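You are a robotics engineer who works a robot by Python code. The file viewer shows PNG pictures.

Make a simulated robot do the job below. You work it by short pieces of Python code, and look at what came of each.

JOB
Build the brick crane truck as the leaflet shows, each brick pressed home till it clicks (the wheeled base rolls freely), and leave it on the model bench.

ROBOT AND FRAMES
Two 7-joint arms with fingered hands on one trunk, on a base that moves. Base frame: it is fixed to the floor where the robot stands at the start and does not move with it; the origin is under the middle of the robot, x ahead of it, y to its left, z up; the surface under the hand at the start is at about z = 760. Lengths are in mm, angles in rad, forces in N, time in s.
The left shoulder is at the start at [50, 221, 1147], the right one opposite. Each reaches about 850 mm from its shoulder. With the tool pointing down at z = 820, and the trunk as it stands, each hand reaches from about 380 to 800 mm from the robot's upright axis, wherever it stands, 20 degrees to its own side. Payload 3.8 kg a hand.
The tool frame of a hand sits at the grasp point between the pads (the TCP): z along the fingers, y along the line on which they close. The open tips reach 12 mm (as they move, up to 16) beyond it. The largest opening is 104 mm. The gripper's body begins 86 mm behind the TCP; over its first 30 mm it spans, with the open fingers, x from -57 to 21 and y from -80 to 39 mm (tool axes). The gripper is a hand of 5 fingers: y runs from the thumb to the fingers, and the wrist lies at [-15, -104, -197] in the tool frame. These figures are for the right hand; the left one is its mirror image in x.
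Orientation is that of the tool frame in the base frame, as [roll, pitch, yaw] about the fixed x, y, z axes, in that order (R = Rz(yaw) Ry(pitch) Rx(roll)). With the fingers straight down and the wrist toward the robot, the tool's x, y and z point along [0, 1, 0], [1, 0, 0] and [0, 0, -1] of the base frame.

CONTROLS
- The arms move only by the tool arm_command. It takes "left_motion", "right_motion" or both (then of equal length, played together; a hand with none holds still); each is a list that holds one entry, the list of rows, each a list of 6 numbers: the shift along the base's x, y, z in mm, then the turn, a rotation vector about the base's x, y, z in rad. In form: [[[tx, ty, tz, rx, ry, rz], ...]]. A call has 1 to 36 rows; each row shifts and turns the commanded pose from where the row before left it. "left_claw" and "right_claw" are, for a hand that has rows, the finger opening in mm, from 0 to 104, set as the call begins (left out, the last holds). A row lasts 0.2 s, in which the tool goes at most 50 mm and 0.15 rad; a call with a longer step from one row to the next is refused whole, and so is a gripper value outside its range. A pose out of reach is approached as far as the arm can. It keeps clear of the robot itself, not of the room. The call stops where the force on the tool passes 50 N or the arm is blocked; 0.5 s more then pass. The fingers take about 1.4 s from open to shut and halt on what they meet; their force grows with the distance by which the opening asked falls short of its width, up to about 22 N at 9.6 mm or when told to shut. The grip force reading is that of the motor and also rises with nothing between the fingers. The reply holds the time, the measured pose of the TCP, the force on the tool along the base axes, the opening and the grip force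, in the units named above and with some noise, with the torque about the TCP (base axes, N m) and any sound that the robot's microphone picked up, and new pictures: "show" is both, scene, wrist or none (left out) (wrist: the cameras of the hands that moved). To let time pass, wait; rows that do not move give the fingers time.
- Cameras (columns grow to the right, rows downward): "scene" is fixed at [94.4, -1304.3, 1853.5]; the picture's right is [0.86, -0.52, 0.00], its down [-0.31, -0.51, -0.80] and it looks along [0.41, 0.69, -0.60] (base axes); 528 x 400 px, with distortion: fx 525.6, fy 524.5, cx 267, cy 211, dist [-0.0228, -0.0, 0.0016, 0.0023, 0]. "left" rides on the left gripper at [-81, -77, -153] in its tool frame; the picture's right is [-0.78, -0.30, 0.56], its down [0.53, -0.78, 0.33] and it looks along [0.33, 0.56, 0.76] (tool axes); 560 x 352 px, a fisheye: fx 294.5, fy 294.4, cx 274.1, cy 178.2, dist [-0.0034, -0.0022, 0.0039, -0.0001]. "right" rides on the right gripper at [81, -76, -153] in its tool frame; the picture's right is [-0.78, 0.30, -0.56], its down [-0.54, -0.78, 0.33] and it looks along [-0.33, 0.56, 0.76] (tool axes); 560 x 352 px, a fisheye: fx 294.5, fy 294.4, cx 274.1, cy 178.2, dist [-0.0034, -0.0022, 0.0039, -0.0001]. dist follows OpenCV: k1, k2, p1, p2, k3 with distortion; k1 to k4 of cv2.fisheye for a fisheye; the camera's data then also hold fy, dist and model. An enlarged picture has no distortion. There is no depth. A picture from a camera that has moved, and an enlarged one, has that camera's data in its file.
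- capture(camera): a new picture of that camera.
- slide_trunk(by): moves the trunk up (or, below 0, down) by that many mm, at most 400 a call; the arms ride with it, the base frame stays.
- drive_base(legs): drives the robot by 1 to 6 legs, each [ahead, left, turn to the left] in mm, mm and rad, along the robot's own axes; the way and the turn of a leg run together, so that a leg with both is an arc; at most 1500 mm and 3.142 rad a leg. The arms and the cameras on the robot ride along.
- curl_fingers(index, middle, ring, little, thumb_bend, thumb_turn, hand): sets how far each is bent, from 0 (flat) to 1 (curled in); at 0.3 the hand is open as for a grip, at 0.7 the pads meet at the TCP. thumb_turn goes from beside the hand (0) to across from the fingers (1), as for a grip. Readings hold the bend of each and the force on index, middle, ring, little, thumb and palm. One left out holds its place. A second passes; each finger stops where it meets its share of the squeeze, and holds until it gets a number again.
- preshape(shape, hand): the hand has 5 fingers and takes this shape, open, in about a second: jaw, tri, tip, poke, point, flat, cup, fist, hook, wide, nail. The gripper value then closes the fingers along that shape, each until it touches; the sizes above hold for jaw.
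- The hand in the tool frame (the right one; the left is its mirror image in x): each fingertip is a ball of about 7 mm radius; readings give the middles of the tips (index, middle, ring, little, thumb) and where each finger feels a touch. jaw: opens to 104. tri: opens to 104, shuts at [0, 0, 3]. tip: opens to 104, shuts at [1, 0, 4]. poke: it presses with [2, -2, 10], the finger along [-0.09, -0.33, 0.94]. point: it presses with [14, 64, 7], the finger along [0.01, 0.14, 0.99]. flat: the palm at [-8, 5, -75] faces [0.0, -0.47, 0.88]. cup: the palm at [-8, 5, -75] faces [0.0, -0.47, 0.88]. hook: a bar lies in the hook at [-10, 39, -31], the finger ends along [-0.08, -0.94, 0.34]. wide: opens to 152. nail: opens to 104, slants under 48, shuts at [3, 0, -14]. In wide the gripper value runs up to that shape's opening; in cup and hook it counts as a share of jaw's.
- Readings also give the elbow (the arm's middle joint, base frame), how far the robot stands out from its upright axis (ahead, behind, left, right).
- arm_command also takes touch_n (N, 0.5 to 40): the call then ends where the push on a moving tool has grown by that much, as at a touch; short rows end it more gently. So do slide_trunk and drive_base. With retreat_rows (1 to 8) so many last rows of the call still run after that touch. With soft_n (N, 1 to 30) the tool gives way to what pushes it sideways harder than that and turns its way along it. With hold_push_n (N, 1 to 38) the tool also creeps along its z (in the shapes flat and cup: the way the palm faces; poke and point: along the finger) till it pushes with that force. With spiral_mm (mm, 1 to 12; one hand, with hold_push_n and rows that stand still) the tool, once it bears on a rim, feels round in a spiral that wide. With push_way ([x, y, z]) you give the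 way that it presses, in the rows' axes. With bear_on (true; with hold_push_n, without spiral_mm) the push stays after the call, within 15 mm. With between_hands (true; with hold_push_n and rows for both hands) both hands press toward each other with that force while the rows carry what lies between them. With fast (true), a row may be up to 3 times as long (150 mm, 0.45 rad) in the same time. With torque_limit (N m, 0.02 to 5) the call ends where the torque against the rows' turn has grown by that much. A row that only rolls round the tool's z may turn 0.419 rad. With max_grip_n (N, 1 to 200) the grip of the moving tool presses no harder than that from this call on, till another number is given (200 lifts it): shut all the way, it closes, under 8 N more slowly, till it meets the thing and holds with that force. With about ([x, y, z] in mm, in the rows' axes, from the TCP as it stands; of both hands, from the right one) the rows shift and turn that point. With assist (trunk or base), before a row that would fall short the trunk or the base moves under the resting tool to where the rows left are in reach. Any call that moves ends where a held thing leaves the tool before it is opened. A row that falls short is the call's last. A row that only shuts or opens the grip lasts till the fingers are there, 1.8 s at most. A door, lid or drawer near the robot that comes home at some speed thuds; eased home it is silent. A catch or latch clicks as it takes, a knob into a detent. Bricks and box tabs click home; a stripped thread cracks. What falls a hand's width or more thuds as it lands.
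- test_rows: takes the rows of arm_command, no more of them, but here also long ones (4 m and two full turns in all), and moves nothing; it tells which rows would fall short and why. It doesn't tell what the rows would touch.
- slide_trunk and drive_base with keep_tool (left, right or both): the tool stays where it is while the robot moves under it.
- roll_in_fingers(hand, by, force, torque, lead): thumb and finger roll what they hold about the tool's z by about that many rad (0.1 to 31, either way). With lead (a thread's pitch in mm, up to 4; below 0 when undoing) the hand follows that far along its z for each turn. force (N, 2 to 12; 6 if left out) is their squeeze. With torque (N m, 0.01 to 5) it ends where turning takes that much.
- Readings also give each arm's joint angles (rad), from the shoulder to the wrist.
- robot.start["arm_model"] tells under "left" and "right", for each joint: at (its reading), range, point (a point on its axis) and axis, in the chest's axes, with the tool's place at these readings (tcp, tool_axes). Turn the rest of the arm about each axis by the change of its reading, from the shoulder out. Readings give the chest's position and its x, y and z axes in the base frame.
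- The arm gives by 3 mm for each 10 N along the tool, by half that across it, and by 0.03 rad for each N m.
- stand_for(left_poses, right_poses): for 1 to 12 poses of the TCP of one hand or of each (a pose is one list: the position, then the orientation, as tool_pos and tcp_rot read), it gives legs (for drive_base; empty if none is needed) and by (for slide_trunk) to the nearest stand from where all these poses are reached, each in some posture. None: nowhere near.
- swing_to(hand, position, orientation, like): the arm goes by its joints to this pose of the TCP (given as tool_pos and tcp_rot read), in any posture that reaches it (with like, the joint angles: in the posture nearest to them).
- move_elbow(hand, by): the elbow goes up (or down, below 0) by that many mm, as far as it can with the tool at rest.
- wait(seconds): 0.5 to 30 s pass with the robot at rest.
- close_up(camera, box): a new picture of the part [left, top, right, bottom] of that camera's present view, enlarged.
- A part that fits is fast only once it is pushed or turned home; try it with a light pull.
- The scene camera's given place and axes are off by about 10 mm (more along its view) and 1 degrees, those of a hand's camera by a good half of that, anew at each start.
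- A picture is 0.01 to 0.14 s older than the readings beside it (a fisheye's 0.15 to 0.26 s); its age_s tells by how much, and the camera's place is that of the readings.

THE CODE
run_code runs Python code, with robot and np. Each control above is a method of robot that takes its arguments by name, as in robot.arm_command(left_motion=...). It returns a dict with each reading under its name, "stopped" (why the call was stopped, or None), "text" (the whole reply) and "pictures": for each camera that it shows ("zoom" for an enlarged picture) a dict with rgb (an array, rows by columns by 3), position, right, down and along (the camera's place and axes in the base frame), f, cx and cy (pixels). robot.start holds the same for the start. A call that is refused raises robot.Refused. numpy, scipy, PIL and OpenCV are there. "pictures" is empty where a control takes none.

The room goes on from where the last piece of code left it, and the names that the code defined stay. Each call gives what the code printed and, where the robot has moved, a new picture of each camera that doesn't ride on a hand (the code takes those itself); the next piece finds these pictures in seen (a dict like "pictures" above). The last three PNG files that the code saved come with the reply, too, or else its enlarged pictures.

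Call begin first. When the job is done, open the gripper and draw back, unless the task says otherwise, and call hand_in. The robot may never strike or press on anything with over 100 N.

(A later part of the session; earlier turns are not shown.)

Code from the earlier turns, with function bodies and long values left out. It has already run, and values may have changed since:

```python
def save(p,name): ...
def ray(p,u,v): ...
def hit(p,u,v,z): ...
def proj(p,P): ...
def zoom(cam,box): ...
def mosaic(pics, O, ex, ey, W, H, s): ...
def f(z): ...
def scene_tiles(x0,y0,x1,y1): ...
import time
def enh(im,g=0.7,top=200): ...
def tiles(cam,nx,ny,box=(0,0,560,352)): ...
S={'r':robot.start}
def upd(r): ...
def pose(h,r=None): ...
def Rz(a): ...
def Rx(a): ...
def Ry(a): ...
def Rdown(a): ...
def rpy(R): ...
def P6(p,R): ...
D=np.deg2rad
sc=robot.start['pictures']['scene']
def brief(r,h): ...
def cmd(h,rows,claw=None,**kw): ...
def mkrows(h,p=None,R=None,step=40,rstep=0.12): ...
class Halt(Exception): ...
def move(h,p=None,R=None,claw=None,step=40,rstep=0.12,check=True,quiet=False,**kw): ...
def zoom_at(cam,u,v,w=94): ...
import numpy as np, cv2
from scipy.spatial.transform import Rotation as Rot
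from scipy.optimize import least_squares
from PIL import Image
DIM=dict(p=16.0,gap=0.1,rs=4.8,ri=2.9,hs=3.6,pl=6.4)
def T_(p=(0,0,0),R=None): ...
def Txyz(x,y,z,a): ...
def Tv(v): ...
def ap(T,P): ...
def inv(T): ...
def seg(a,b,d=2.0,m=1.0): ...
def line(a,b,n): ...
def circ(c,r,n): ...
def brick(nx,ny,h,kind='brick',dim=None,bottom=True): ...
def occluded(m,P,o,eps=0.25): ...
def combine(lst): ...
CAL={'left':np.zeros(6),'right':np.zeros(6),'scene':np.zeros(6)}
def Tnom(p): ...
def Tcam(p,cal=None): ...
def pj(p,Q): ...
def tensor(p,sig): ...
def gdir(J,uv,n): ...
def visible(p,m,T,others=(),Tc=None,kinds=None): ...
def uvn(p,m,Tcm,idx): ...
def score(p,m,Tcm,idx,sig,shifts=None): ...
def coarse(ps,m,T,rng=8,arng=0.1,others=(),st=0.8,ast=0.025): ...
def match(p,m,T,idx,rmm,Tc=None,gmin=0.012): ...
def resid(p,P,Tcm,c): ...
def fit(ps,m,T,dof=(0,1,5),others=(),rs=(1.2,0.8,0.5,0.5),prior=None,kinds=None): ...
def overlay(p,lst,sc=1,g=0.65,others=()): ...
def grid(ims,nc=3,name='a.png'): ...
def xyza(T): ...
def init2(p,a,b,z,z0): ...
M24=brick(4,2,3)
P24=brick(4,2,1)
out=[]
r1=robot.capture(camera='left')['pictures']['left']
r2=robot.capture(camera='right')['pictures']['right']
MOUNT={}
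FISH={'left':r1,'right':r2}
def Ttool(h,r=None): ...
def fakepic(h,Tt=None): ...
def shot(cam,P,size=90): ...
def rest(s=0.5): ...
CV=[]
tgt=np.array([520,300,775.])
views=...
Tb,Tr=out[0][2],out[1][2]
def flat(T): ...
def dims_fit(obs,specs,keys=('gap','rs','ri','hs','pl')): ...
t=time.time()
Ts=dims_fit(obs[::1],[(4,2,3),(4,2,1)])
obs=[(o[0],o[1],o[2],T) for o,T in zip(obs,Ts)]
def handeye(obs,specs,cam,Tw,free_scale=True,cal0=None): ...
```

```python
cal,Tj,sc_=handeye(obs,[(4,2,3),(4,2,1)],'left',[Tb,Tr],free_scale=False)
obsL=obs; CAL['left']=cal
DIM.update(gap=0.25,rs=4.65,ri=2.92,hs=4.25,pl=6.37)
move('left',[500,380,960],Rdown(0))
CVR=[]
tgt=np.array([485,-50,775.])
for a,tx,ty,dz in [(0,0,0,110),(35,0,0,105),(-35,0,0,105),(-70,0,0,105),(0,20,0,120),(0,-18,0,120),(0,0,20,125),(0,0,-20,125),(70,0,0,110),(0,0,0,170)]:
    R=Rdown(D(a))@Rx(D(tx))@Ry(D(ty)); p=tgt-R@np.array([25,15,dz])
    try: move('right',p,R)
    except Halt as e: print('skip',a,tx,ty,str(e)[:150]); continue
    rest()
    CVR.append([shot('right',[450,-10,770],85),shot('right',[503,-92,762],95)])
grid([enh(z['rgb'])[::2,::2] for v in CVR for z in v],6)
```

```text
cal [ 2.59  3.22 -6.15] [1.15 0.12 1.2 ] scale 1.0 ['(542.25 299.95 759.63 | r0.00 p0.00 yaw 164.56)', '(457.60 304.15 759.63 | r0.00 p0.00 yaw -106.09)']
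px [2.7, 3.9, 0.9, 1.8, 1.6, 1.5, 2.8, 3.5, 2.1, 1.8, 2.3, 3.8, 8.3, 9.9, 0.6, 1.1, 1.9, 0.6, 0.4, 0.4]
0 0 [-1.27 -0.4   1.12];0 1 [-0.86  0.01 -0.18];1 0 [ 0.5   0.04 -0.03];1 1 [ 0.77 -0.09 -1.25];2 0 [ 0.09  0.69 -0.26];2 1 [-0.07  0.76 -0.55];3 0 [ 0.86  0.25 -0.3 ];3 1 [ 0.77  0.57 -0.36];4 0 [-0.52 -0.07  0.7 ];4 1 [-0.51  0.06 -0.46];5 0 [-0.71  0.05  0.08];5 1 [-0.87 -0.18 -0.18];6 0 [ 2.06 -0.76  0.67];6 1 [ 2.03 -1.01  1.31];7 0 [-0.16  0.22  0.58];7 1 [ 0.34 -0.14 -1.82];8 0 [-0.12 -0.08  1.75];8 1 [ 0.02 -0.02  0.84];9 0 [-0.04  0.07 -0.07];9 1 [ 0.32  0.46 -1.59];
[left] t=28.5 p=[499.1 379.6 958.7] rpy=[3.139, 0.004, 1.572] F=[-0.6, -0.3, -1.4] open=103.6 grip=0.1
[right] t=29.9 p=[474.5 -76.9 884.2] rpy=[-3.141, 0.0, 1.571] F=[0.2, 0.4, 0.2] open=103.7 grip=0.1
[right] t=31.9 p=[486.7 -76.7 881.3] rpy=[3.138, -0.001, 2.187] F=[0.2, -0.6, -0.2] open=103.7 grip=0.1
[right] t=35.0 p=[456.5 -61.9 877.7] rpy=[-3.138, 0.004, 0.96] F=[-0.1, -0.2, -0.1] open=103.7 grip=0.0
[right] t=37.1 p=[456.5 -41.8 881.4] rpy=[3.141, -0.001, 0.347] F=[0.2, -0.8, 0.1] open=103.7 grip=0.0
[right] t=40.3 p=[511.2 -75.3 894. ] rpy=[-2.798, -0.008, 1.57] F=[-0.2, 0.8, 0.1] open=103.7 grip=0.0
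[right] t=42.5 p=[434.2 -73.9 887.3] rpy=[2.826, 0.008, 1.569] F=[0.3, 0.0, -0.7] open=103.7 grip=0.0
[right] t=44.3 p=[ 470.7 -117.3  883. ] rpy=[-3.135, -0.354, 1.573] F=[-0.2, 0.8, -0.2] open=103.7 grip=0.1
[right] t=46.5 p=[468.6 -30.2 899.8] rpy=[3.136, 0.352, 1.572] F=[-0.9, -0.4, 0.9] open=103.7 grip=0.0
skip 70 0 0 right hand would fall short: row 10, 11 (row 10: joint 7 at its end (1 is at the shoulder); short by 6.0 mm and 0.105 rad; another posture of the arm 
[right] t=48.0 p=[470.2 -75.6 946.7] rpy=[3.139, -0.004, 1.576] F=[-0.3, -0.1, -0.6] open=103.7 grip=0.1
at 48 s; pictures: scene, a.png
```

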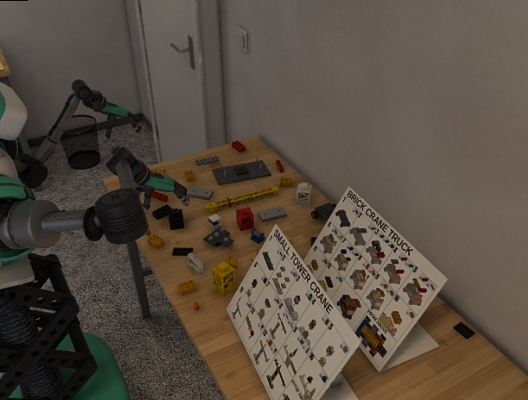

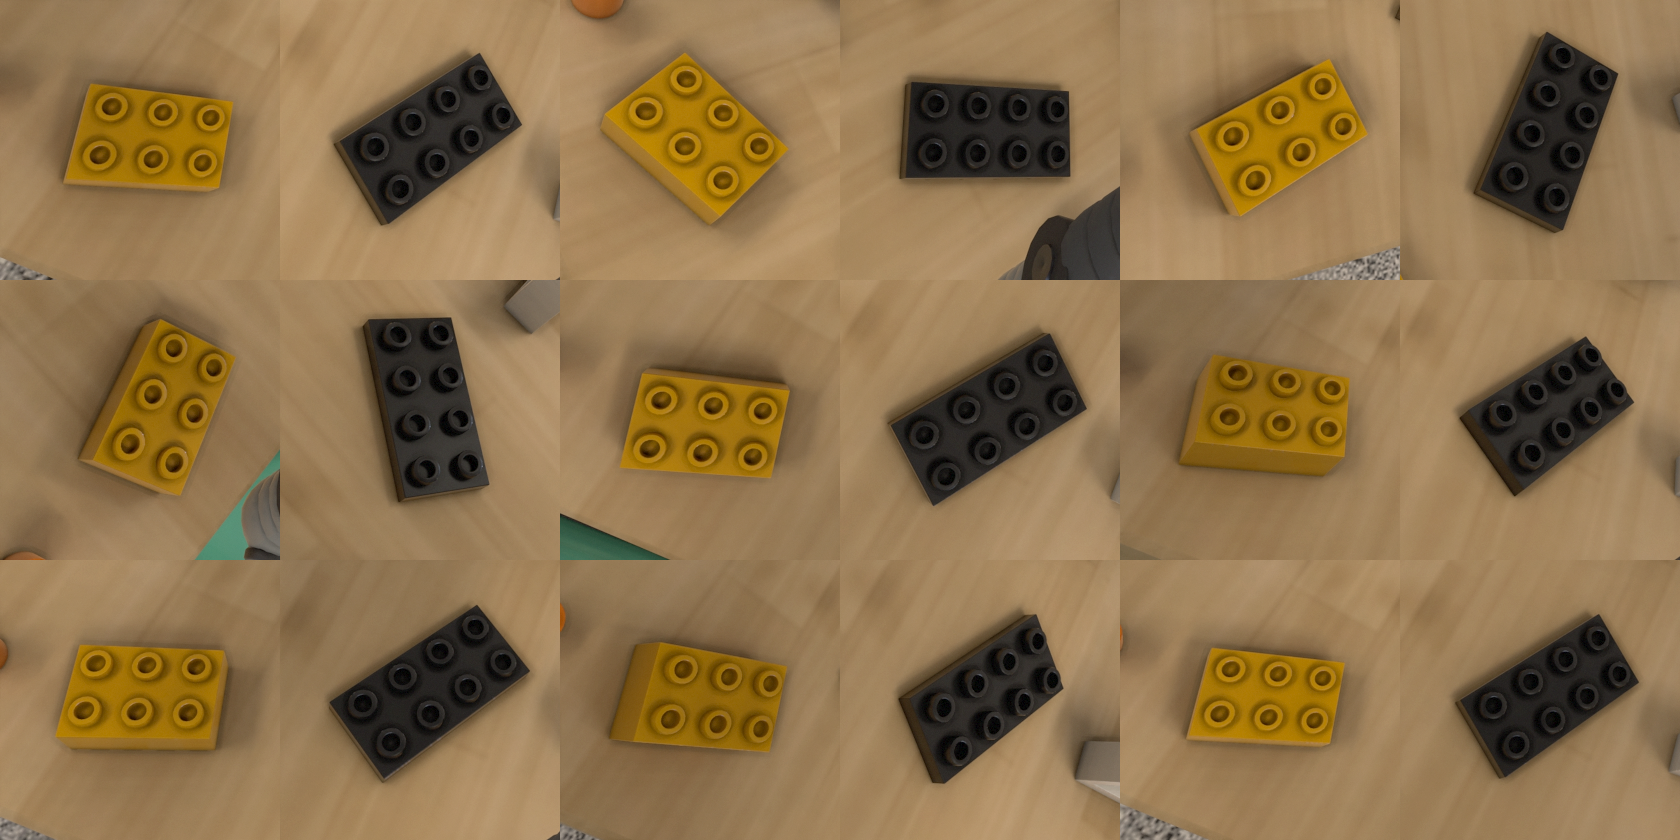

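```python
M24=brick(4,2,3);P24=brick(4,2,1);M23=brick(3,2,3);M22=brick(2,2,3);P26=brick(6,2,1);P23=brick(3,2,1);M14=brick(4,1,3);WIN=brick(4,1,6);RND=brick(1,1,3,'round');SLP=brick(2,2,3,'slope')
def init_px(z,m,a,b,z0=759.6):
    zz=z0+m['H']+DIM['hs']; A=hit(z,*a,zz);B=hit(z,*b,zz); c=(A+B)/2
    return Txyz(c[0],c[1],z0,np.arctan2(*(B-A)[1::-1]))
Ty=init_px(CVR[0][0],M23,(210,262),(412,280)); Tk=init_px(CVR[0][1],P24,(212,335),(422,192))
obsR=[]
for k,v in enumerate(CVR):
    for j,(m,T) in enumerate([(M23,Ty),(P24,Tk)]):
        T1,s=coarse([v[j]],m,flat(T),rng=11,arng=0.075)
        T1,i=fit([v[j]],m,T1,dof=range(6),rs=(1.5,1,0.7,0.5)); print(k,j,round(s,2),xyza(T1),i['inl'],i['nvis'],i['med'])
        if i['inl']>0.6*i['nvis']: obsR.append((k,j,v[j],T1))
cal,Tj,sc_=handeye(obsR,[(3,2,3),(4,2,1)],'right',[Ty,Tk],free_scale=False)
```

```text
0 0 0.69 (444.60 -10.61 765.12 | r0.25 p-1.14 yaw -69.68) 257 291 0.25
0 1 0.65 (501.75 -92.61 764.88 | r-0.17 p-0.44 yaw -31.51) 298 345 0.35
1 0 0.71 (442.96 -10.26 765.03 | r-0.03 p-0.15 yaw -69.54) 255 267 0.2
1 1 0.67 (500.76 -92.23 764.10 | r0.62 p-0.44 yaw -31.44) 298 345 0.31
2 0 0.67 (446.31 -9.00 764.10 | r0.13 p-0.18 yaw -69.55) 265 291 0.25
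2 1 0.66 (503.62 -90.87 764.05 | r0.25 p-0.08 yaw -31.37) 325 345 0.28
3 0 0.69 (447.82 -10.84 764.36 | r-0.85 p-0.08 yaw -69.44) 261 291 0.26
3 1 0.57 (505.52 -92.21 765.04 | r0.35 p0.08 yaw -31.32) 297 345 0.35
4 0 0.69 (445.54 -10.32 765.82 | r-0.32 p0.21 yaw -69.58) 237 266 0.2
4 1 0.64 (502.93 -92.16 765.85 | r0.72 p0.11 yaw -31.51) 313 345 0.26
5 0 0.72 (443.11 -9.82 763.28 | r-0.09 p-0.27 yaw -69.54) 276 291 0.3
5 1 0.66 (501.50 -92.23 762.39 | r-0.02 p-0.34 yaw -31.37) 295 307 0.24
6 0 0.68 (443.32 -11.73 765.75 | r0.24 p0.02 yaw -69.42) 271 291 0.21
6 1 0.63 (500.33 -94.00 766.93 | r-0.46 p-0.11 yaw -31.44) 310 345 0.3
7 0 0.73 (443.85 -8.00 763.99 | r-0.11 p0.23 yaw -69.41) 243 261 0.24
7 1 0.63 (501.37 -90.20 763.46 | r0.06 p0.16 yaw -31.37) 321 341 0.29
8 0 0.73 (444.63 -10.56 763.88 | r0.48 p0.10 yaw -69.52) 263 291 0.19
8 1 0.7 (501.94 -93.00 763.57 | r-0.28 p-0.47 yaw -31.45) 318 345 0.35
cal [2.08 2.16 4.8 ] [-0.26 -0.17  1.06] scale 1.0 ['(446.05 -12.06 759.92 | r0.00 p0.00 yaw -70.43)', '(502.11 -94.98 759.92 | r0.00 p0.00 yaw -32.38)']
px [2.2, 3.2, 4.5, 3.5, 1.9, 2.7, 0.6, 1.3, 2.1, 4.0, 0.5, 1.9, 3.6, 3.3, 0.6, 1.3, 1.4, 0.5]
0 0 [ 0.23 -0.58  1.88];0 1 [ 0.04 -0.53  0.78];1 0 [-0.1   0.8   1.95];1 1 [ 0.34  0.87 -0.12];2 0 [0.1  0.74 0.51];2 1 [0.05 0.9  0.19];3 0 [ 0.11 -0.1   0.38];3 1 [0.47 0.55 1.46];4 0 [-0.07 -0.18  2.18];4 1 [-0.27 -0.14  1.83];5 0 [-0.33  0.18  0.72];5 1 [ 1.06  0.06 -1.39];6 0 [-1.17 -0.17  2.  ];6 1 [-1.47 -0.38  2.  ];7 0 [-0.47  0.99  1.68];7 1 [-0.18  0.91  0.56];8 0 [0.33 0.13 0.63];8 1 [ 0.29 -0.26 -0.57];
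at 48 s; pictures: none, as the robot has not moved
```

```python
CAL['right']=cal; ZT=759.8
def corr(p):
    q={k:v for k,v in p.items() if not isinstance(k,tuple)}; T=Tcam(p); q.update(position=T[:3,3],right=T[:3,0],down=T[:3,1],along=T[:3,2]); return q
def cap(cam):
    p=robot.capture(camera=cam)['pictures'][cam]; p['cam']=cam; return p
def show(p,name='a.png',s=2): Image.fromarray(enh(cv2.resize(p['rgb'],None,fx=s,fy=s,interpolation=cv2.INTER_CUBIC))).save(name)
move('right',[480,-100,1090],Rdown(D(-20)))
move('right',[660,-230,1100],Rdown(D(-55)))
rest(); print(S['r']['right_elbow'])
c=cap('right'); show(c)
```

```text
[right] t=49.7 p=[ 478.7 -101.9 1090.7] rpy=[-3.136, 0.0, 1.217] F=[-1.0, 0.2, 0.3] open=103.7 grip=0.0
[right] t=51.4 p=[ 659.  -230.7 1097.9] rpy=[-3.135, -0.001, 0.614] F=[0.6, 0.6, -0.5] open=103.8 grip=0.0
[308.6, -320.5, 1243.6]
at 52 s; pictures: scene, a.png
```

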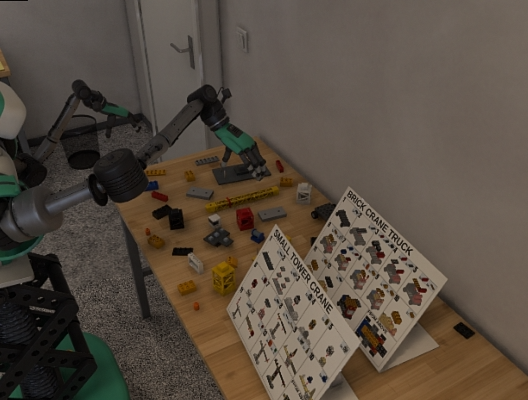

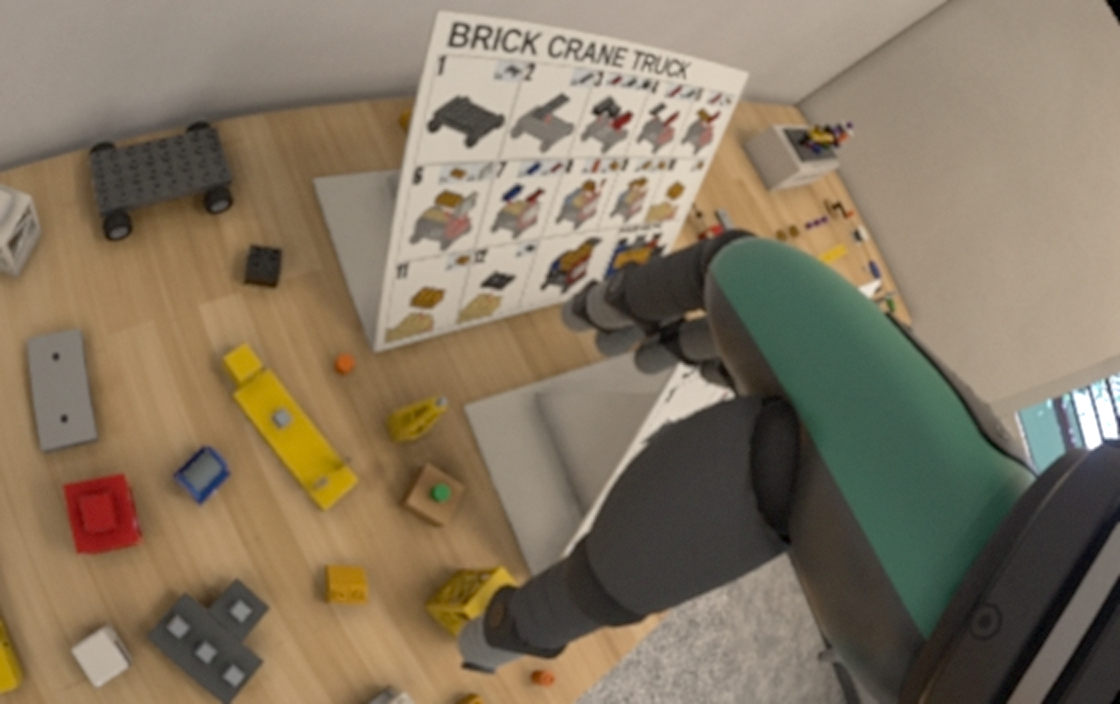

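```python
def zpx(cam,u,v,w):
    z=zoom_at(cam,u,v,w)['pictures']['zoom']; z['cam']=cam; return z
zs=[zpx('right',200,62,80),zpx('right',410,95,110),zpx('right',82,90,100),zpx('right',230,140,90),zpx('right',300,130,90),zpx('right',170,190,110)]
grid([enh(z['rgb']) for z in zs])
cc=corr(c)
for u,v in [(203,60),(131,133),(172,182),(158,89),(188,175),(233,203),(174,292),(82,90)]: print(u,v,hit(cc,u,v,765))
print('leaflet TL', hit(cc,220,6,1018), hit(cc,374,37,1018))
```

```text
203 60 [1025.98 -511.26  765.  ]
131 133 [ 893.7  -284.45  765.  ]
172 182 [ 780.2  -317.68  765.  ]
158 89 [ 971.2  -373.13  765.  ]
188 175 [ 780.94 -352.41  765.  ]
233 203 [ 698.01 -409.75  765.  ]
174 292 [ 612.62 -227.14  765.  ]
82 90 [1011.82 -222.58  765.  ]
leaflet TL [ 936.87 -379.38 1018.  ] [ 887.34 -803.04 1018.  ]
at 52 s; pictures: a.png
```

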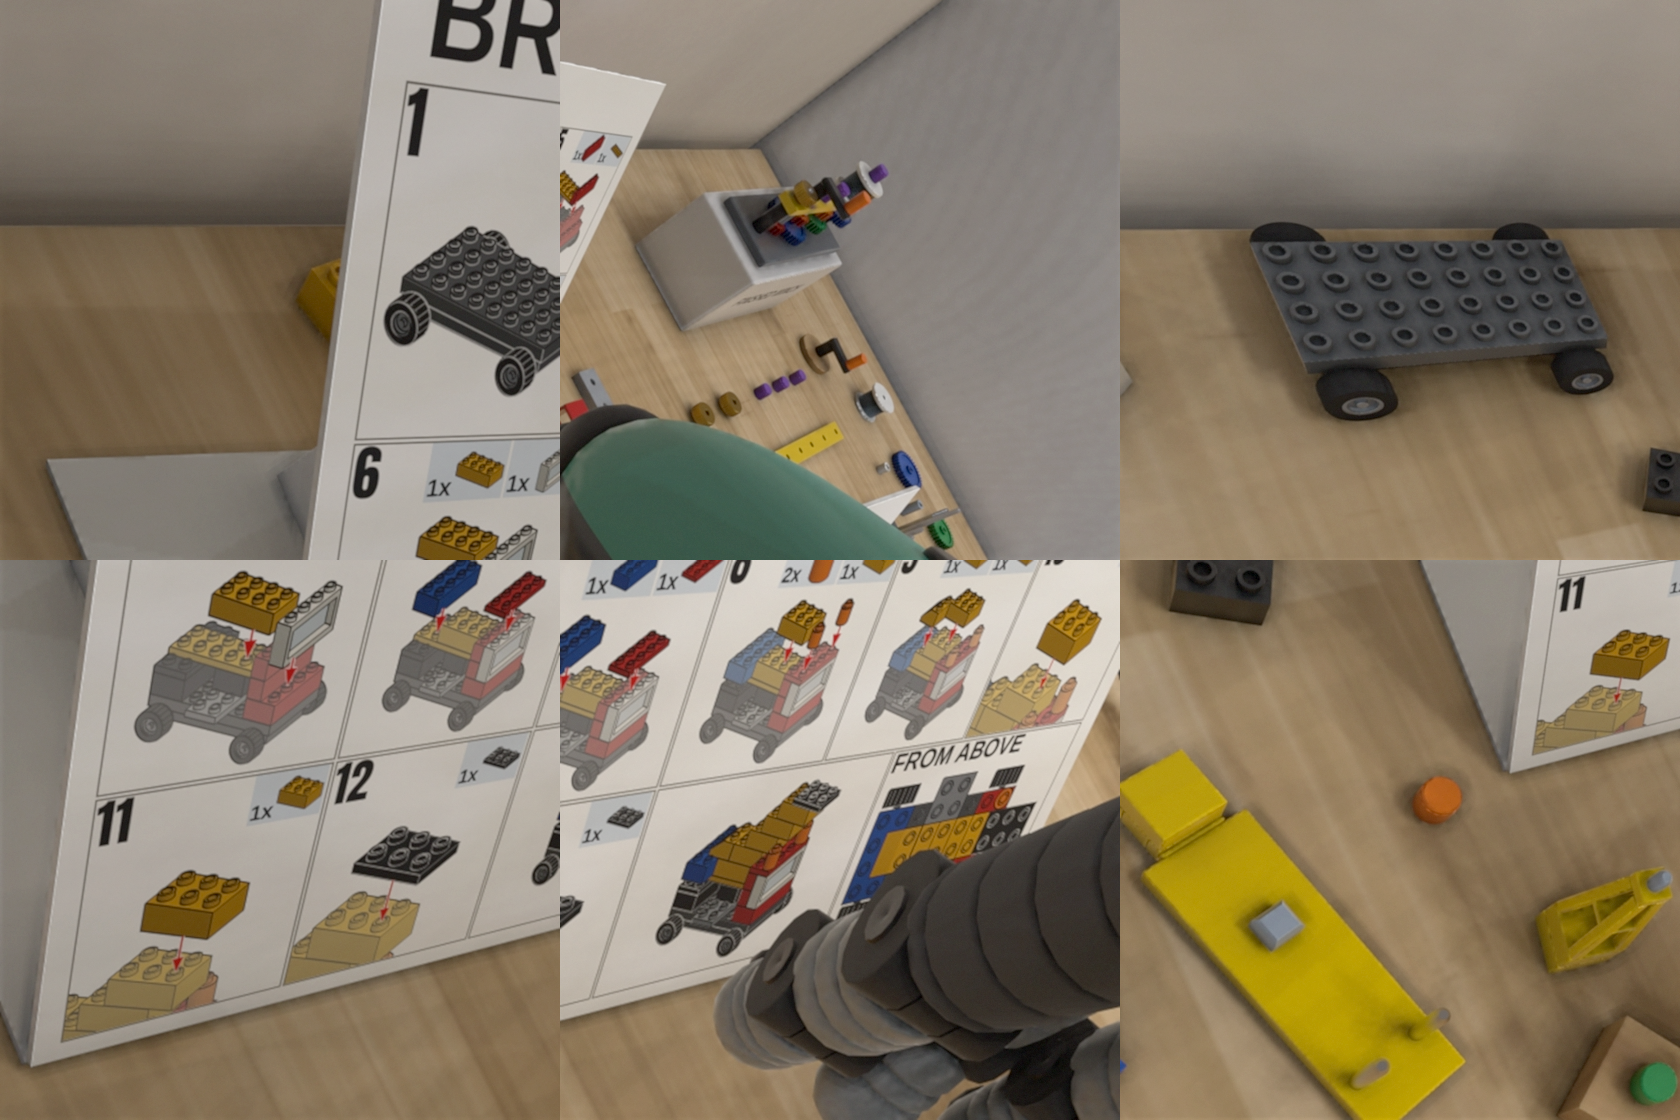

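```python
move('right',[480,-450,1200],Rdown(D(-55)))
move('right',[380,-620,1200],Rdown(D(-75))@Rx(D(-20)))
rest(); c=cap('right'); show(c,'a.png')
move('right',[300,-620,1200],Rdown(D(-125))@Rx(D(-10)))
rest(); c2=cap('right'); show(c2,'b.png')
m=mosaic([corr(c)],[1150,-500,762],[0,-1,0],[-1,0,0],1400,850,1.0); Image.fromarray(enh(m)).save('c.png')
```

```text
[right] t=53.9 p=[ 480.8 -449.5 1201.3] rpy=[3.136, 0.0, 0.607] F=[1.4, 0.8, 0.4] open=103.8 grip=0.1
[right] t=55.5 p=[ 379.1 -619.9 1198.1] rpy=[2.796, -0.003, 0.264] F=[1.0, 0.0, -0.6] open=103.8 grip=0.0
[right] t=61.0 p=[ 301.3 -618.5 1201. ] rpy=[2.964, 0.009, -0.613] F=[0.7, 0.7, 0.4] open=103.8 grip=0.1
at 61 s; pictures: scene, a.png, b.png, c.png
```

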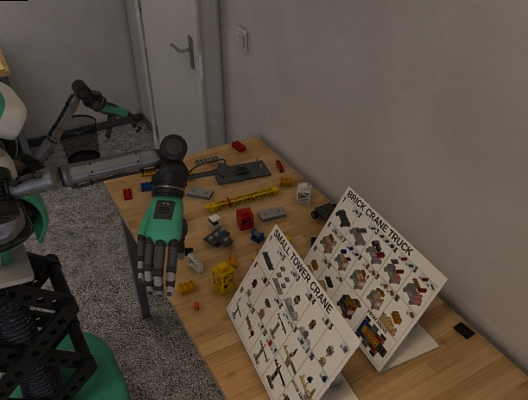

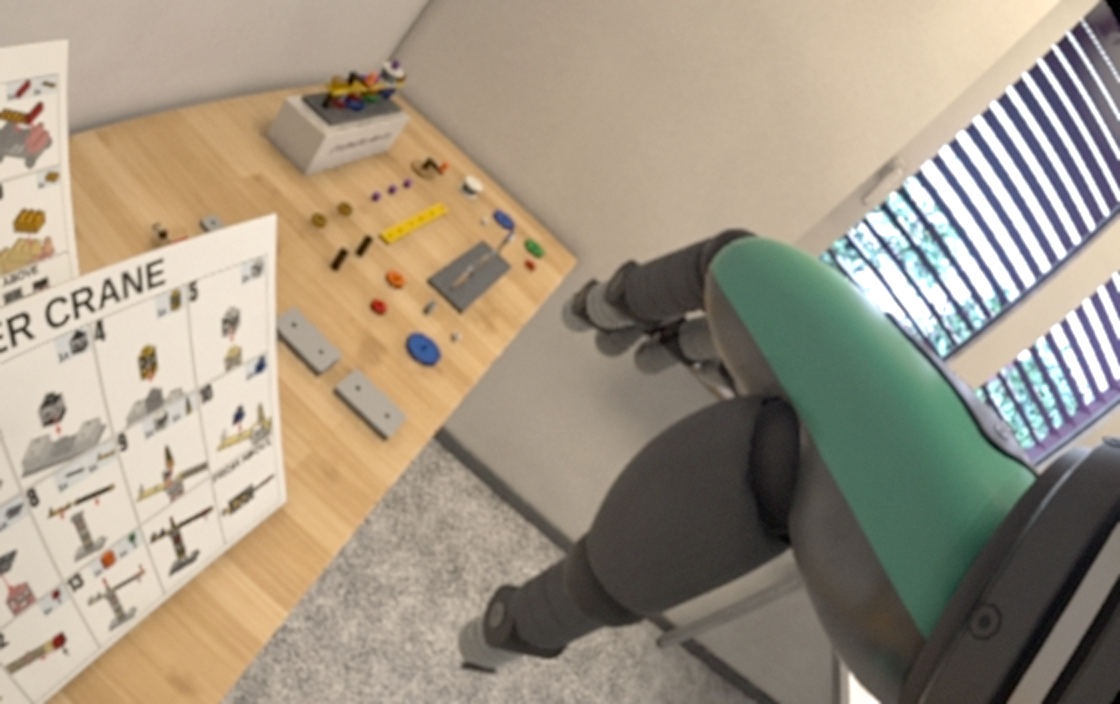

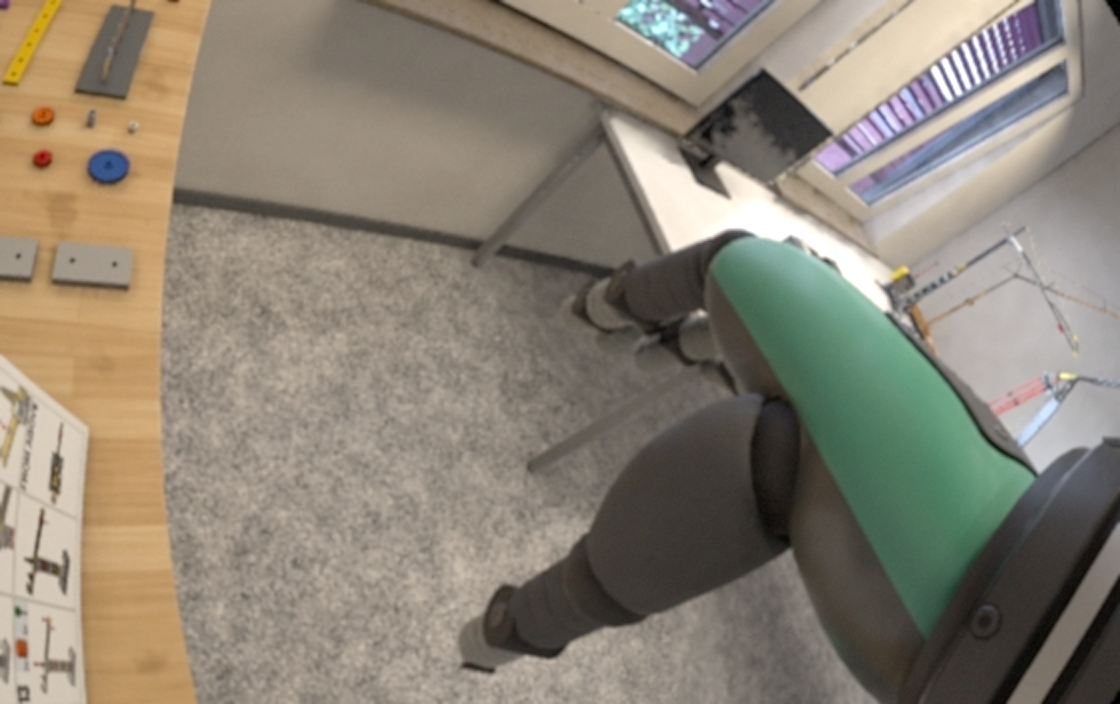

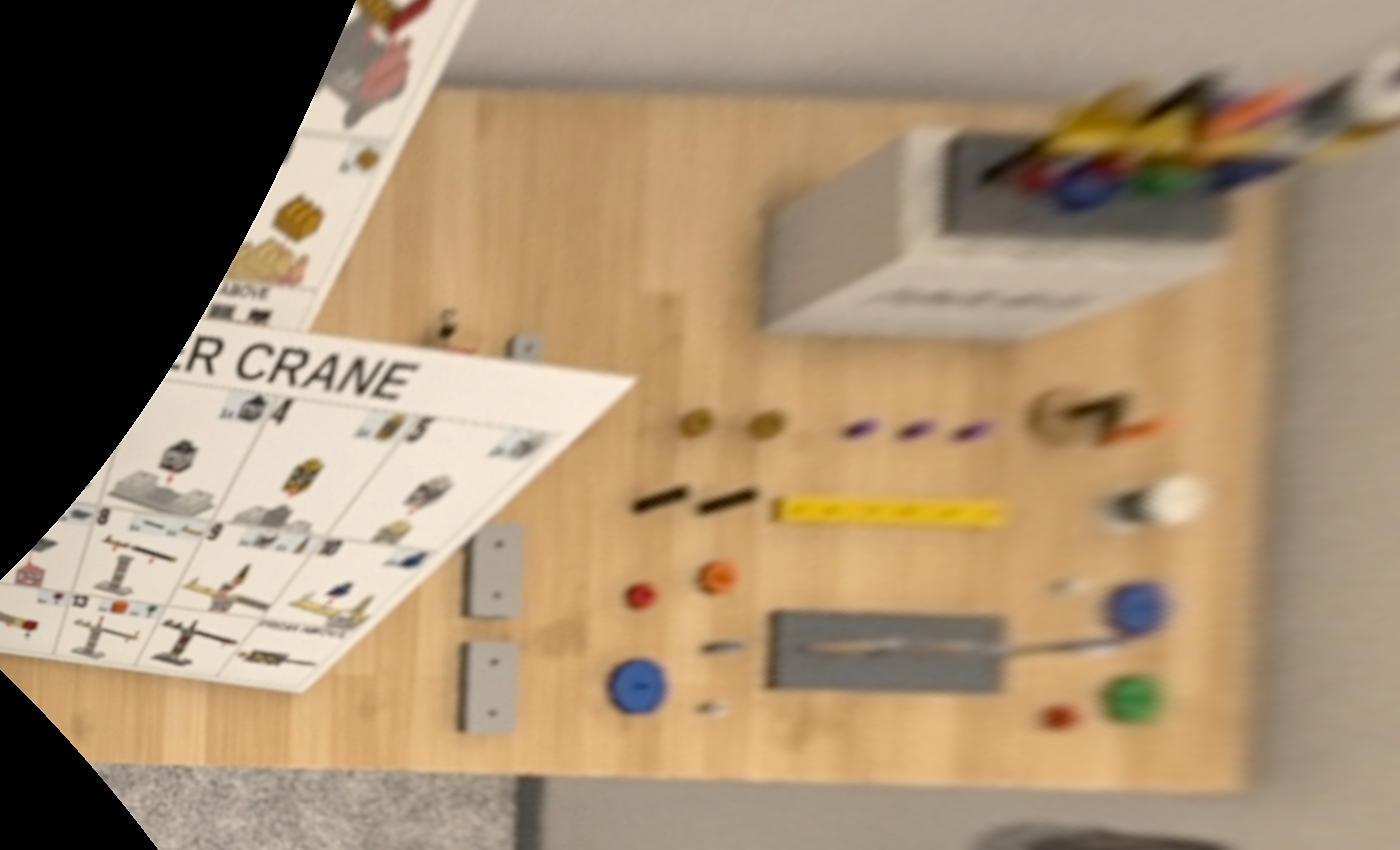

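```python
move('right',[380,-560,1200],Rdown(D(-70)))
move('right',[440,-300,1150],Rdown(D(-20)))
move('right',[470,-60,980],Rdown(0))
move('left',[480,230,930],Rdown(0))
ims=[]
def grip(h,w,n=1,**kw):
    return cmd(h,[[0]*6]*n,w,**kw)
for sh in ['jaw','tri','tip','nail']:
    r=upd(robot.preshape(shape=sh,hand='right'))
    for w in [104,64,32,16]:
        r=grip('right',w); r=rest()
        print(sh,w,r['right_opening'],r['right_fingertips'],r['right_bend'])
        if w==32:
            p,R=pose('right'); ims.append(enh(shot('left',p+[0,0,25],170)['rgb']))
            ims.append(enh(shot('right',p,100)['rgb']))
    grip('right',104)
grid([cv2.resize(i,(420,420)) for i in ims[0::2]+ims[1::2]],4)
```

```text
[right] t=63.8 p=[ 379.8 -559.9 1200.4] rpy=[-3.139, -0.005, 0.342] F=[0.4, -0.4, 0.5] open=103.8 grip=0.1
[right] t=66.4 p=[ 442.2 -300.7 1149.3] rpy=[3.139, -0.004, 1.227] F=[-0.3, 0.1, -1.0] open=103.8 grip=0.0
[right] t=68.7 p=[466.8 -58.2 982.6] rpy=[3.141, 0.006, 1.565] F=[-0.5, 0.6, 0.4] open=103.8 grip=0.1
[left] t=70.0 p=[482.2 231.8 927.8] rpy=[-3.135, -0.002, 1.571] F=[0.2, -0.3, 1.0] open=103.6 grip=0.0
jaw 104 103.8 [[6.2, 57.7, 3.2], [-10.3, 58.8, 3.6], [-28.1, 59.4, -0.8], [-42.7, 57.3, -19.1], [-0.4, -59.3, 2.4]] [0.3, 0.3, 0.3, 0.3, 0.3, 0.97]
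jaw 64 65.6 [[6.5, 38.9, 3.5], [-11.1, 40.1, 3.5], [-26.6, 39.9, 0.2], [-43.1, 42.1, -12.6], [0.3, -40.3, 2.1]] [0.46, 0.45, 0.45, 0.45, 0.45, 0.99]
jaw 32 30.0 [[6.5, 23.3, 3.3], [-10.3, 23.2, 3.8], [-27.3, 23.8, -0.1], [-42.3, 26.1, -11.8], [0.0, -23.5, 2.6]] [0.58, 0.58, 0.58, 0.58, 0.59, 1.0]
jaw 16 16.7 [[5.9, 15.0, 3.7], [-10.8, 15.2, 4.3], [-27.6, 16.1, 0.0], [-42.9, 17.9, -12.0], [-0.3, -16.1, 3.0]] [0.64, 0.64, 0.64, 0.64, 0.63, 1.0]
tri 104 102.1 [[9.3, 58.3, 2.8], [-8.8, 59.2, 3.3], [-25.5, -7.2, -54.9], [-35.8, -7.2, -61.0], [0.4, -60.2, 2.1]] [0.31, 0.3, 0.95, 0.96, 0.3, 0.97]
tri 64 64.3 [[9.2, 38.9, 4.0], [-8.6, 38.7, 3.8], [-25.5, -7.2, -54.9], [-36.1, -8.1, -61.6], [0.6, -39.9, 3.2]] [0.45, 0.45, 0.95, 0.96, 0.45, 1.0]
tri 32 31.5 [[7.6, 23.1, 2.9], [-9.1, 22.6, 3.5], [-25.5, -7.2, -54.9], [-36.1, -8.1, -61.6], [-0.1, -23.5, 3.3]] [0.58, 0.58, 0.95, 0.96, 0.58, 1.0]
tri 16 17.2 [[9.5, 14.8, 4.6], [-9.0, 14.9, 3.8], [-25.5, -7.2, -54.9], [-36.8, -7.8, -61.4], [0.4, -15.5, 3.1]] [0.64, 0.63, 0.95, 0.96, 0.63, 1.0]
tip 104 94.9 [[0.2, 54.0, 3.9], [-9.0, -2.9, -47.2], [-25.5, -7.2, -54.9], [-36.8, -7.8, -61.4], [0.0, -59.0, 2.0]] [0.32, 0.93, 0.95, 0.96, 0.34, 0.98]
tip 64 63.9 [[-0.2, 39.1, 4.6], [-8.8, -3.1, -47.1], [-24.8, -6.7, -55.2], [-36.7, -8.3, -61.5], [0.4, -39.4, 3.0]] [0.45, 0.93, 0.95, 0.96, 0.45, 1.0]
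tip 32 32.3 [[-0.7, 23.7, 3.2], [-9.2, -3.4, -47.2], [-24.8, -6.7, -55.2], [-35.7, -8.3, -62.0], [0.1, -24.0, 3.1]] [0.58, 0.93, 0.95, 0.96, 0.58, 1.0]
tip 16 17.1 [[1.6, 14.9, 3.8], [-9.1, -4.0, -47.7], [-25.1, -7.1, -56.6], [-35.7, -8.3, -62.0], [0.6, -16.4, 2.1]] [0.63, 0.93, 0.95, 0.96, 0.64, 1.0]
nail 104 94.8 [[-0.6, 53.6, 4.7], [-9.1, -4.0, -47.7], [-25.1, -7.1, -56.6], [-35.7, -8.3, -62.0], [0.8, -60.5, 1.1]] [0.33, 0.93, 0.95, 0.96, 0.34, 0.98]
nail 64 64.2 [[0.4, 39.0, -2.5], [-9.3, -4.0, -48.7], [-25.1, -7.1, -56.6], [-35.7, -8.3, -62.0], [-0.4, -40.4, -2.4]] [0.48, 0.93, 0.95, 0.96, 0.39, 1.0]
nail 32 32.4 [[2.0, 23.4, -14.3], [-8.9, -4.3, -47.3], [-24.0, -7.4, -54.9], [-35.8, -7.9, -62.1], [1.7, -24.3, -14.7]] [0.7, 0.93, 0.95, 0.96, 0.5, 1.0]
nail 16 16.7 [[3.7, 15.2, -13.6], [-8.8, -4.2, -46.4], [-24.4, -6.1, -54.4], [-37.1, -7.5, -61.4], [3.2, -15.4, -15.5]] [0.73, 0.93, 0.95, 0.96, 0.5, 1.0]
at 115 s; pictures: scene, a.png
```

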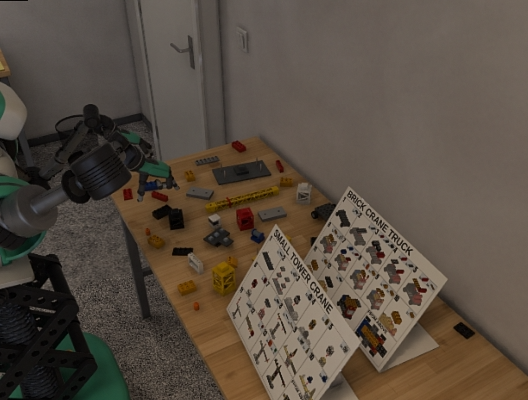

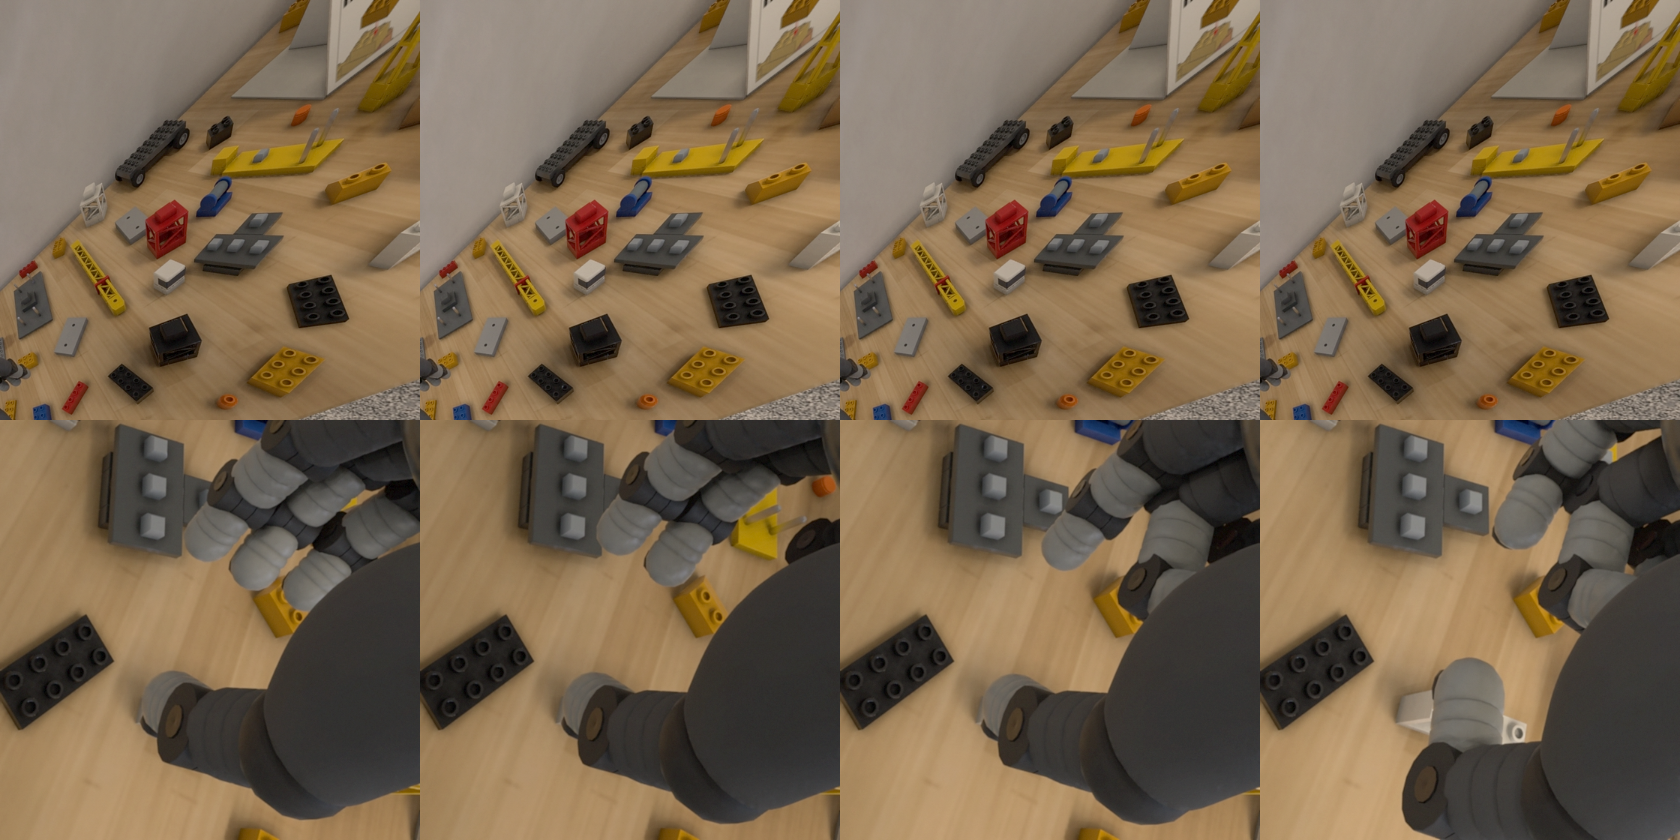

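```python
move('right',[470,0,870],Rdown(0))
move('left',[480,260,900],Rdown(D(-30))@Ry(D(-15)))
ims=[]
for sh,w in [('tri',32),('tri',64),('nail',32),('poke',None)]:
    r=upd(robot.preshape(shape=sh,hand='right'))
    if w: grip('right',w)
    r=rest(); p,R=pose('right'); z=shot('left',p+[0,0,25],140); im=enh(z['rgb']).copy()
    for t in r['right_fingertips']:
        q=ap(inv(Tcam(z)),p+R@t); u=pj(z,q); cv2.circle(im,(int(u[0]),int(u[1])),int(7*z['f']/q[2]),(255,0,0),1)
    ims.append(im); print(sh,r['right_fingertips'])
grid(ims,2)
upd(robot.preshape(shape='tri',hand='right'))
```

```text
Traceback (most recent call last):
  File "code20", line 2, in <module>
    move('right',[470,0,870],Rdown(0))
    ~~~~^^^^^^^^^^^^^^^^^^^^^^^^^^^^^^
  File "code8", line 24, in move
    if 'would fall short' in t: raise Halt(t)
                                ^^^^^^^^^^^^^
Halt: right hand would fall short: row 3, 4 (row 3: joint 1, 2 at its end (1 is at the shoulder); short by 34.0 mm and 0.0 rad; another posture of the arm reaches the last pose; with assist the robot looks for a place from which the rows are in reach)
right fingertips at the last pose, as now bent (base frame): [[528.0, 0.0, 865.0], [468.0, -10.0, 915.0], [465.0, -26.0, 923.0], [464.0, -38.0, 930.0], [413.0, -1.0, 866.0]]
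at 118 s; pictures: scene
```

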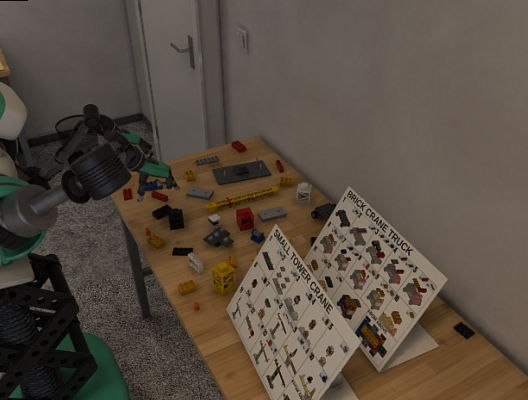

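```python
AM=robot.start['arm_model']
def Tchest(r=None):
    r=r or S['r']; R=np.array(r['chest axes']).T; U,_,V=np.linalg.svd(R); return T_(r['chest position'],U@V)
def fk(h,q,Tc=None):
    a=AM[h]; T=np.eye(4) if Tc is None else Tc.copy(); pts=[]; axs=[]
    for i in range(7):
        p=np.array(a['point'][i]);w=np.array(a['axis'][i]);w=w/np.linalg.norm(w)
        pts.append(ap(T,p)); axs.append(T[:3,:3]@w)
        R=Rot.from_rotvec(w*(q[i]-a['at'][i])).as_matrix(); T=T@T_(p-R@p,R)
    R=np.array(a['tool_axes']).T; U,_,V=np.linalg.svd(R)
    return T@T_(a['tcp'],U@V),np.array(pts),np.array(axs)
def ik(h,Tt,q0,Tc=None,wq=0.0,it=60,margin=0.06):
    Tc=Tchest() if Tc is None else Tc; q=np.array(q0,float); rg=np.array(AM[h]['range']); qn=q.copy()
    for _ in range(it):
        T,pts,axs=fk(h,q,Tc); e=np.r_[Tt[:3,3]-T[:3,3],200*Rot.from_matrix(Tt[:3,:3]@T[:3,:3].T).as_rotvec()]
        if np.linalg.norm(e)<0.2: break
        J=np.vstack([np.cross(axs,T[:3,3]-pts).T,200*axs.T])
        for _ in range(3):
            dq=J.T@np.linalg.solve(J@J.T+100*np.eye(6),e)
            lim=((q<=rg[:,0]+margin+1e-6)&(dq<0))|((q>=rg[:,1]-margin-1e-6)&(dq>0))
            if not lim.any(): break
            J[:,lim]=0
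        dq*=min(1,0.3/(abs(dq).max()+1e-9)); q=(q+dq).clip(rg[:,0]+margin,rg[:,1]-margin)
    return q,np.linalg.norm(e)
for h in ('left','right'):
    q=S['r'][h+'_joint angles']; T,pts,_=fk(h,q,Tchest()); print(q,xyza(T),xyza(Ttool(h)),pts[3],S['r'][h+'_elbow'])
ql=[0.351, 0.602, -0.017, 1.913, 0.538, -1.417, 0.208]
print(xyza(fk('left',ql,Tchest())[0]))
import itertools
for s in itertools.product([1,-1],repeat=4):
    q=np.array(ql)*[1,1,s[0],1,s[1],s[2],s[3]]; T,p,_=fk('right',q,Tchest()); print(s,xyza(T),p[3])
```

```text
[0.445, 0.389, -0.068, 2.218, 0.351, -1.819, 0.291] (482.13 231.69 928.89 | r-179.61 p-0.09 yaw 90.05) (482.30 232.00 927.90 | r-179.62 p-0.11 yaw 89.95) [158.92 329.9  896.75] [158.6, 331.3, 898.4]
[-0.75, 2.553, 1.014, 2.152, -1.864, 1.119, -1.515] (466.51 -57.88 983.66 | r179.94 p0.28 yaw 89.65) (466.10 -58.20 982.50 | r179.97 p0.34 yaw 89.73) [ 259.56 -362.52 1295.48] [259.9, -361.6, 1295.9]
(531.13 320.00 848.91 | r-179.85 p0.01 yaw 90.05)
(1, 1, 1, 1) (531.16 -320.10 848.89 | r-179.84 p-0.02 yaw 89.96) [ 128.82 -386.1   916.83]
(1, 1, 1, -1) (528.70 -335.63 847.05 | r-177.43 p14.00 yaw 109.43) [ 128.82 -386.1   916.83]
(1, 1, -1, 1) (379.09 -293.69 1260.81 | r20.16 p10.74 yaw 111.03) [ 128.82 -386.1   916.83]
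(1, 1, -1, -1) (387.24 -306.73 1264.58 | r17.36 p3.18 yaw 88.24) [ 128.82 -386.1   916.83]
(1, -1, 1, 1) (519.19 -519.93 960.40 | r146.65 p45.46 yaw 45.07) [ 128.82 -386.1   916.83]
(1, -1, 1, -1) (509.31 -528.37 969.45 | r163.72 p66.76 yaw 65.22) [ 128.82 -386.1   916.83]
(1, -1, -1, 1) (412.13 -125.70 1123.57 | r6.27 p64.07 yaw 71.04) [ 128.82 -386.1   916.83]
(1, -1, -1, -1) (412.86 -131.65 1138.22 | r-19.50 p47.08 yaw 40.37) [ 128.82 -386.1   916.83]
(-1, 1, 1, 1) (533.93 -331.63 857.58 | r179.06 p-0.37 yaw 88.40) [ 128.7  -386.93  917.39]
(-1, 1, 1, -1) (531.09 -347.08 855.60 | r-178.62 p14.04 yaw 107.57) [ 128.7  -386.93  917.39]
(-1, 1, -1, 1) (374.71 -303.33 1266.66 | r18.99 p10.81 yaw 109.25) [ 128.7  -386.93  917.39]
(-1, 1, -1, -1) (382.43 -316.62 1270.50 | r16.27 p2.80 yaw 86.62) [ 128.7  -386.93  917.39]
(-1, -1, 1, 1) (514.35 -531.66 967.62 | r145.90 p44.43 yaw 42.98) [ 128.7  -386.93  917.39]
(-1, -1, 1, -1) (504.07 -539.88 976.43 | r161.63 p65.97 yaw 61.74) [ 128.7  -386.93  917.39]
(-1, -1, -1, 1) (414.98 -135.56 1131.10 | r4.20 p63.37 yaw 67.62) [ 128.7  -386.93  917.39]
(-1, -1, -1, -1) (415.26 -141.61 1145.73 | r-20.14 p46.02 yaw 38.34) [ 128.7  -386.93  917.39]
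at 118 s; pictures: none, as the robot has not moved
```

```python
print('basket',hit(sc,82,165,0),'door foot',hit(sc,150,130,0),hit(sc,60,130,0),'leg',hit(sc,146,318,0))
move('left',[460,300,1000],Rdown(0))
move('right',[450,-200,1080],Rdown(0))
def base(): return np.array(S['r']['robot x, y, heading'])
def drive_to(x,y,th=0,**kw):
    b=base(); d=Rz(-b[2])@np.array([x-b[0],y-b[1],0]); legs=[]
    if np.hypot(*d[:2])>3: legs.append([float(d[0]),float(d[1]),0.])
    if abs(th-b[2])>0.01: legs.append([0.,0.,float(th-b[2])])
    if not legs: return
    r=upd(robot.drive_base(legs=legs,**kw)); print('drive',r['robot x, y, heading'],r['stopped'],r['stands out'])
    if r['stopped']: raise Halt(r['stopped'])
    return r
drive_to(-120,250)
QN=np.array([0.45,0.55,0.0,2.1,0.5,-1.7,0.25])
b=base(); Tt=T_([b[0]+480,b[1]-280,1030],Rdown(0)); q,e=ik('right',Tt,QN); print(q,e)
r=upd(robot.swing_to(hand='right',position=Tt[:3,3].tolist(),orientation=rpy(Tt[:3,:3]),like=q.tolist())); print(r['text'])
```

```text
basket [ 574.5  1912.34    0.  ] door foot [1147.   2146.11    0.  ] [ 566.9  2501.21    0.  ] leg [463.86 402.24   0.  ]
[left] t=121.2 p=[ 456.9  301.1 1003. ] rpy=[3.14, 0.003, 1.571] F=[-0.2, -0.7, 0.1] open=103.6 grip=0.1
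[right] t=123.4 p=[ 451.8 -199.8 1079.2] rpy=[3.139, 0.001, 1.573] F=[0.4, -0.6, 0.3] open=95.9 grip=0.1
drive [-114.4, 250.6, -0.003] None [533.0, 381.0, 464.0, 549.0]
[ 0.73  0.67 -0.05  2.16  0.72 -1.94  0.41] 0.02021669305406713
clock: 131.9
left_tool_pos: [340.3, 547.9, 1002.7]
left_tcp_rot: [3.14, 0.001, 1.571]
left_wrist_force: [-1.2, 0.0, 1.3]
left_moment: [-0.02, 0.03, -0.03]
left_opening: 103.6
left_grip_force: 0.1
left_shape: jaw
left_bend: [0.3, 0.3, 0.3, 0.3, 0.3, 0.97]
left_finger forces: [0.0, 0.0, 0.0, 0.0, 0.0, 0.1]
left_fingertips: [[-5.6, 58.1, 3.0], [10.7, 59.7, 4.4], [28.3, 59.4, 0.4], [42.5, 57.0, -18.0], [1.2, -59.1, 2.3]]
left_joint angles: [0.527, 0.604, 0.136, 2.255, 0.672, -1.941, 0.298]
left_elbow: [47.3, 638.4, 937.4]
right_tool_pos: [365.0, -29.7, 1030.2]
right_tcp_rot: [3.139, 0.001, 1.571]
right_wrist_force: [-0.2, 1.2, 0.3]
right_moment: [-0.03, -0.02, 0.01]
right_opening: 96.0
right_grip_force: 0.1
right_shape: nail
right_bend: [0.32, 0.93, 0.95, 0.96, 0.34, 0.97]
right_finger forces: [0.0, 0.0, 0.1, 0.1, 0.0, 0.0]
right_fingertips: [[0.4, 56.4, 3.7], [-8.8, -4.2, -46.4], [-24.4, -6.1, -54.4], [-37.1, -7.5, -61.4], [0.1, -59.4, 2.1]]
right_joint angles: [0.965, 1.196, -0.482, 2.162, 1.105, -1.55, 0.717]
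right_elbow: [38.1, -239.4, 1084.5]
trunk travel left (down, up): [-224.0, 232.0]
robot x, y, heading: [-114.2, 250.4, -0.003]
stands out: [549.0, 381.0, 463.0, 566.0]
chest position: [-106.5, 248.0, 1151.7]
chest axes: [[0.99, -0.0011, -0.1409], [0.0011, 1.0, 0.0], [0.1409, -0.0002, 0.99]]
at 132 s; pictures: scene
```

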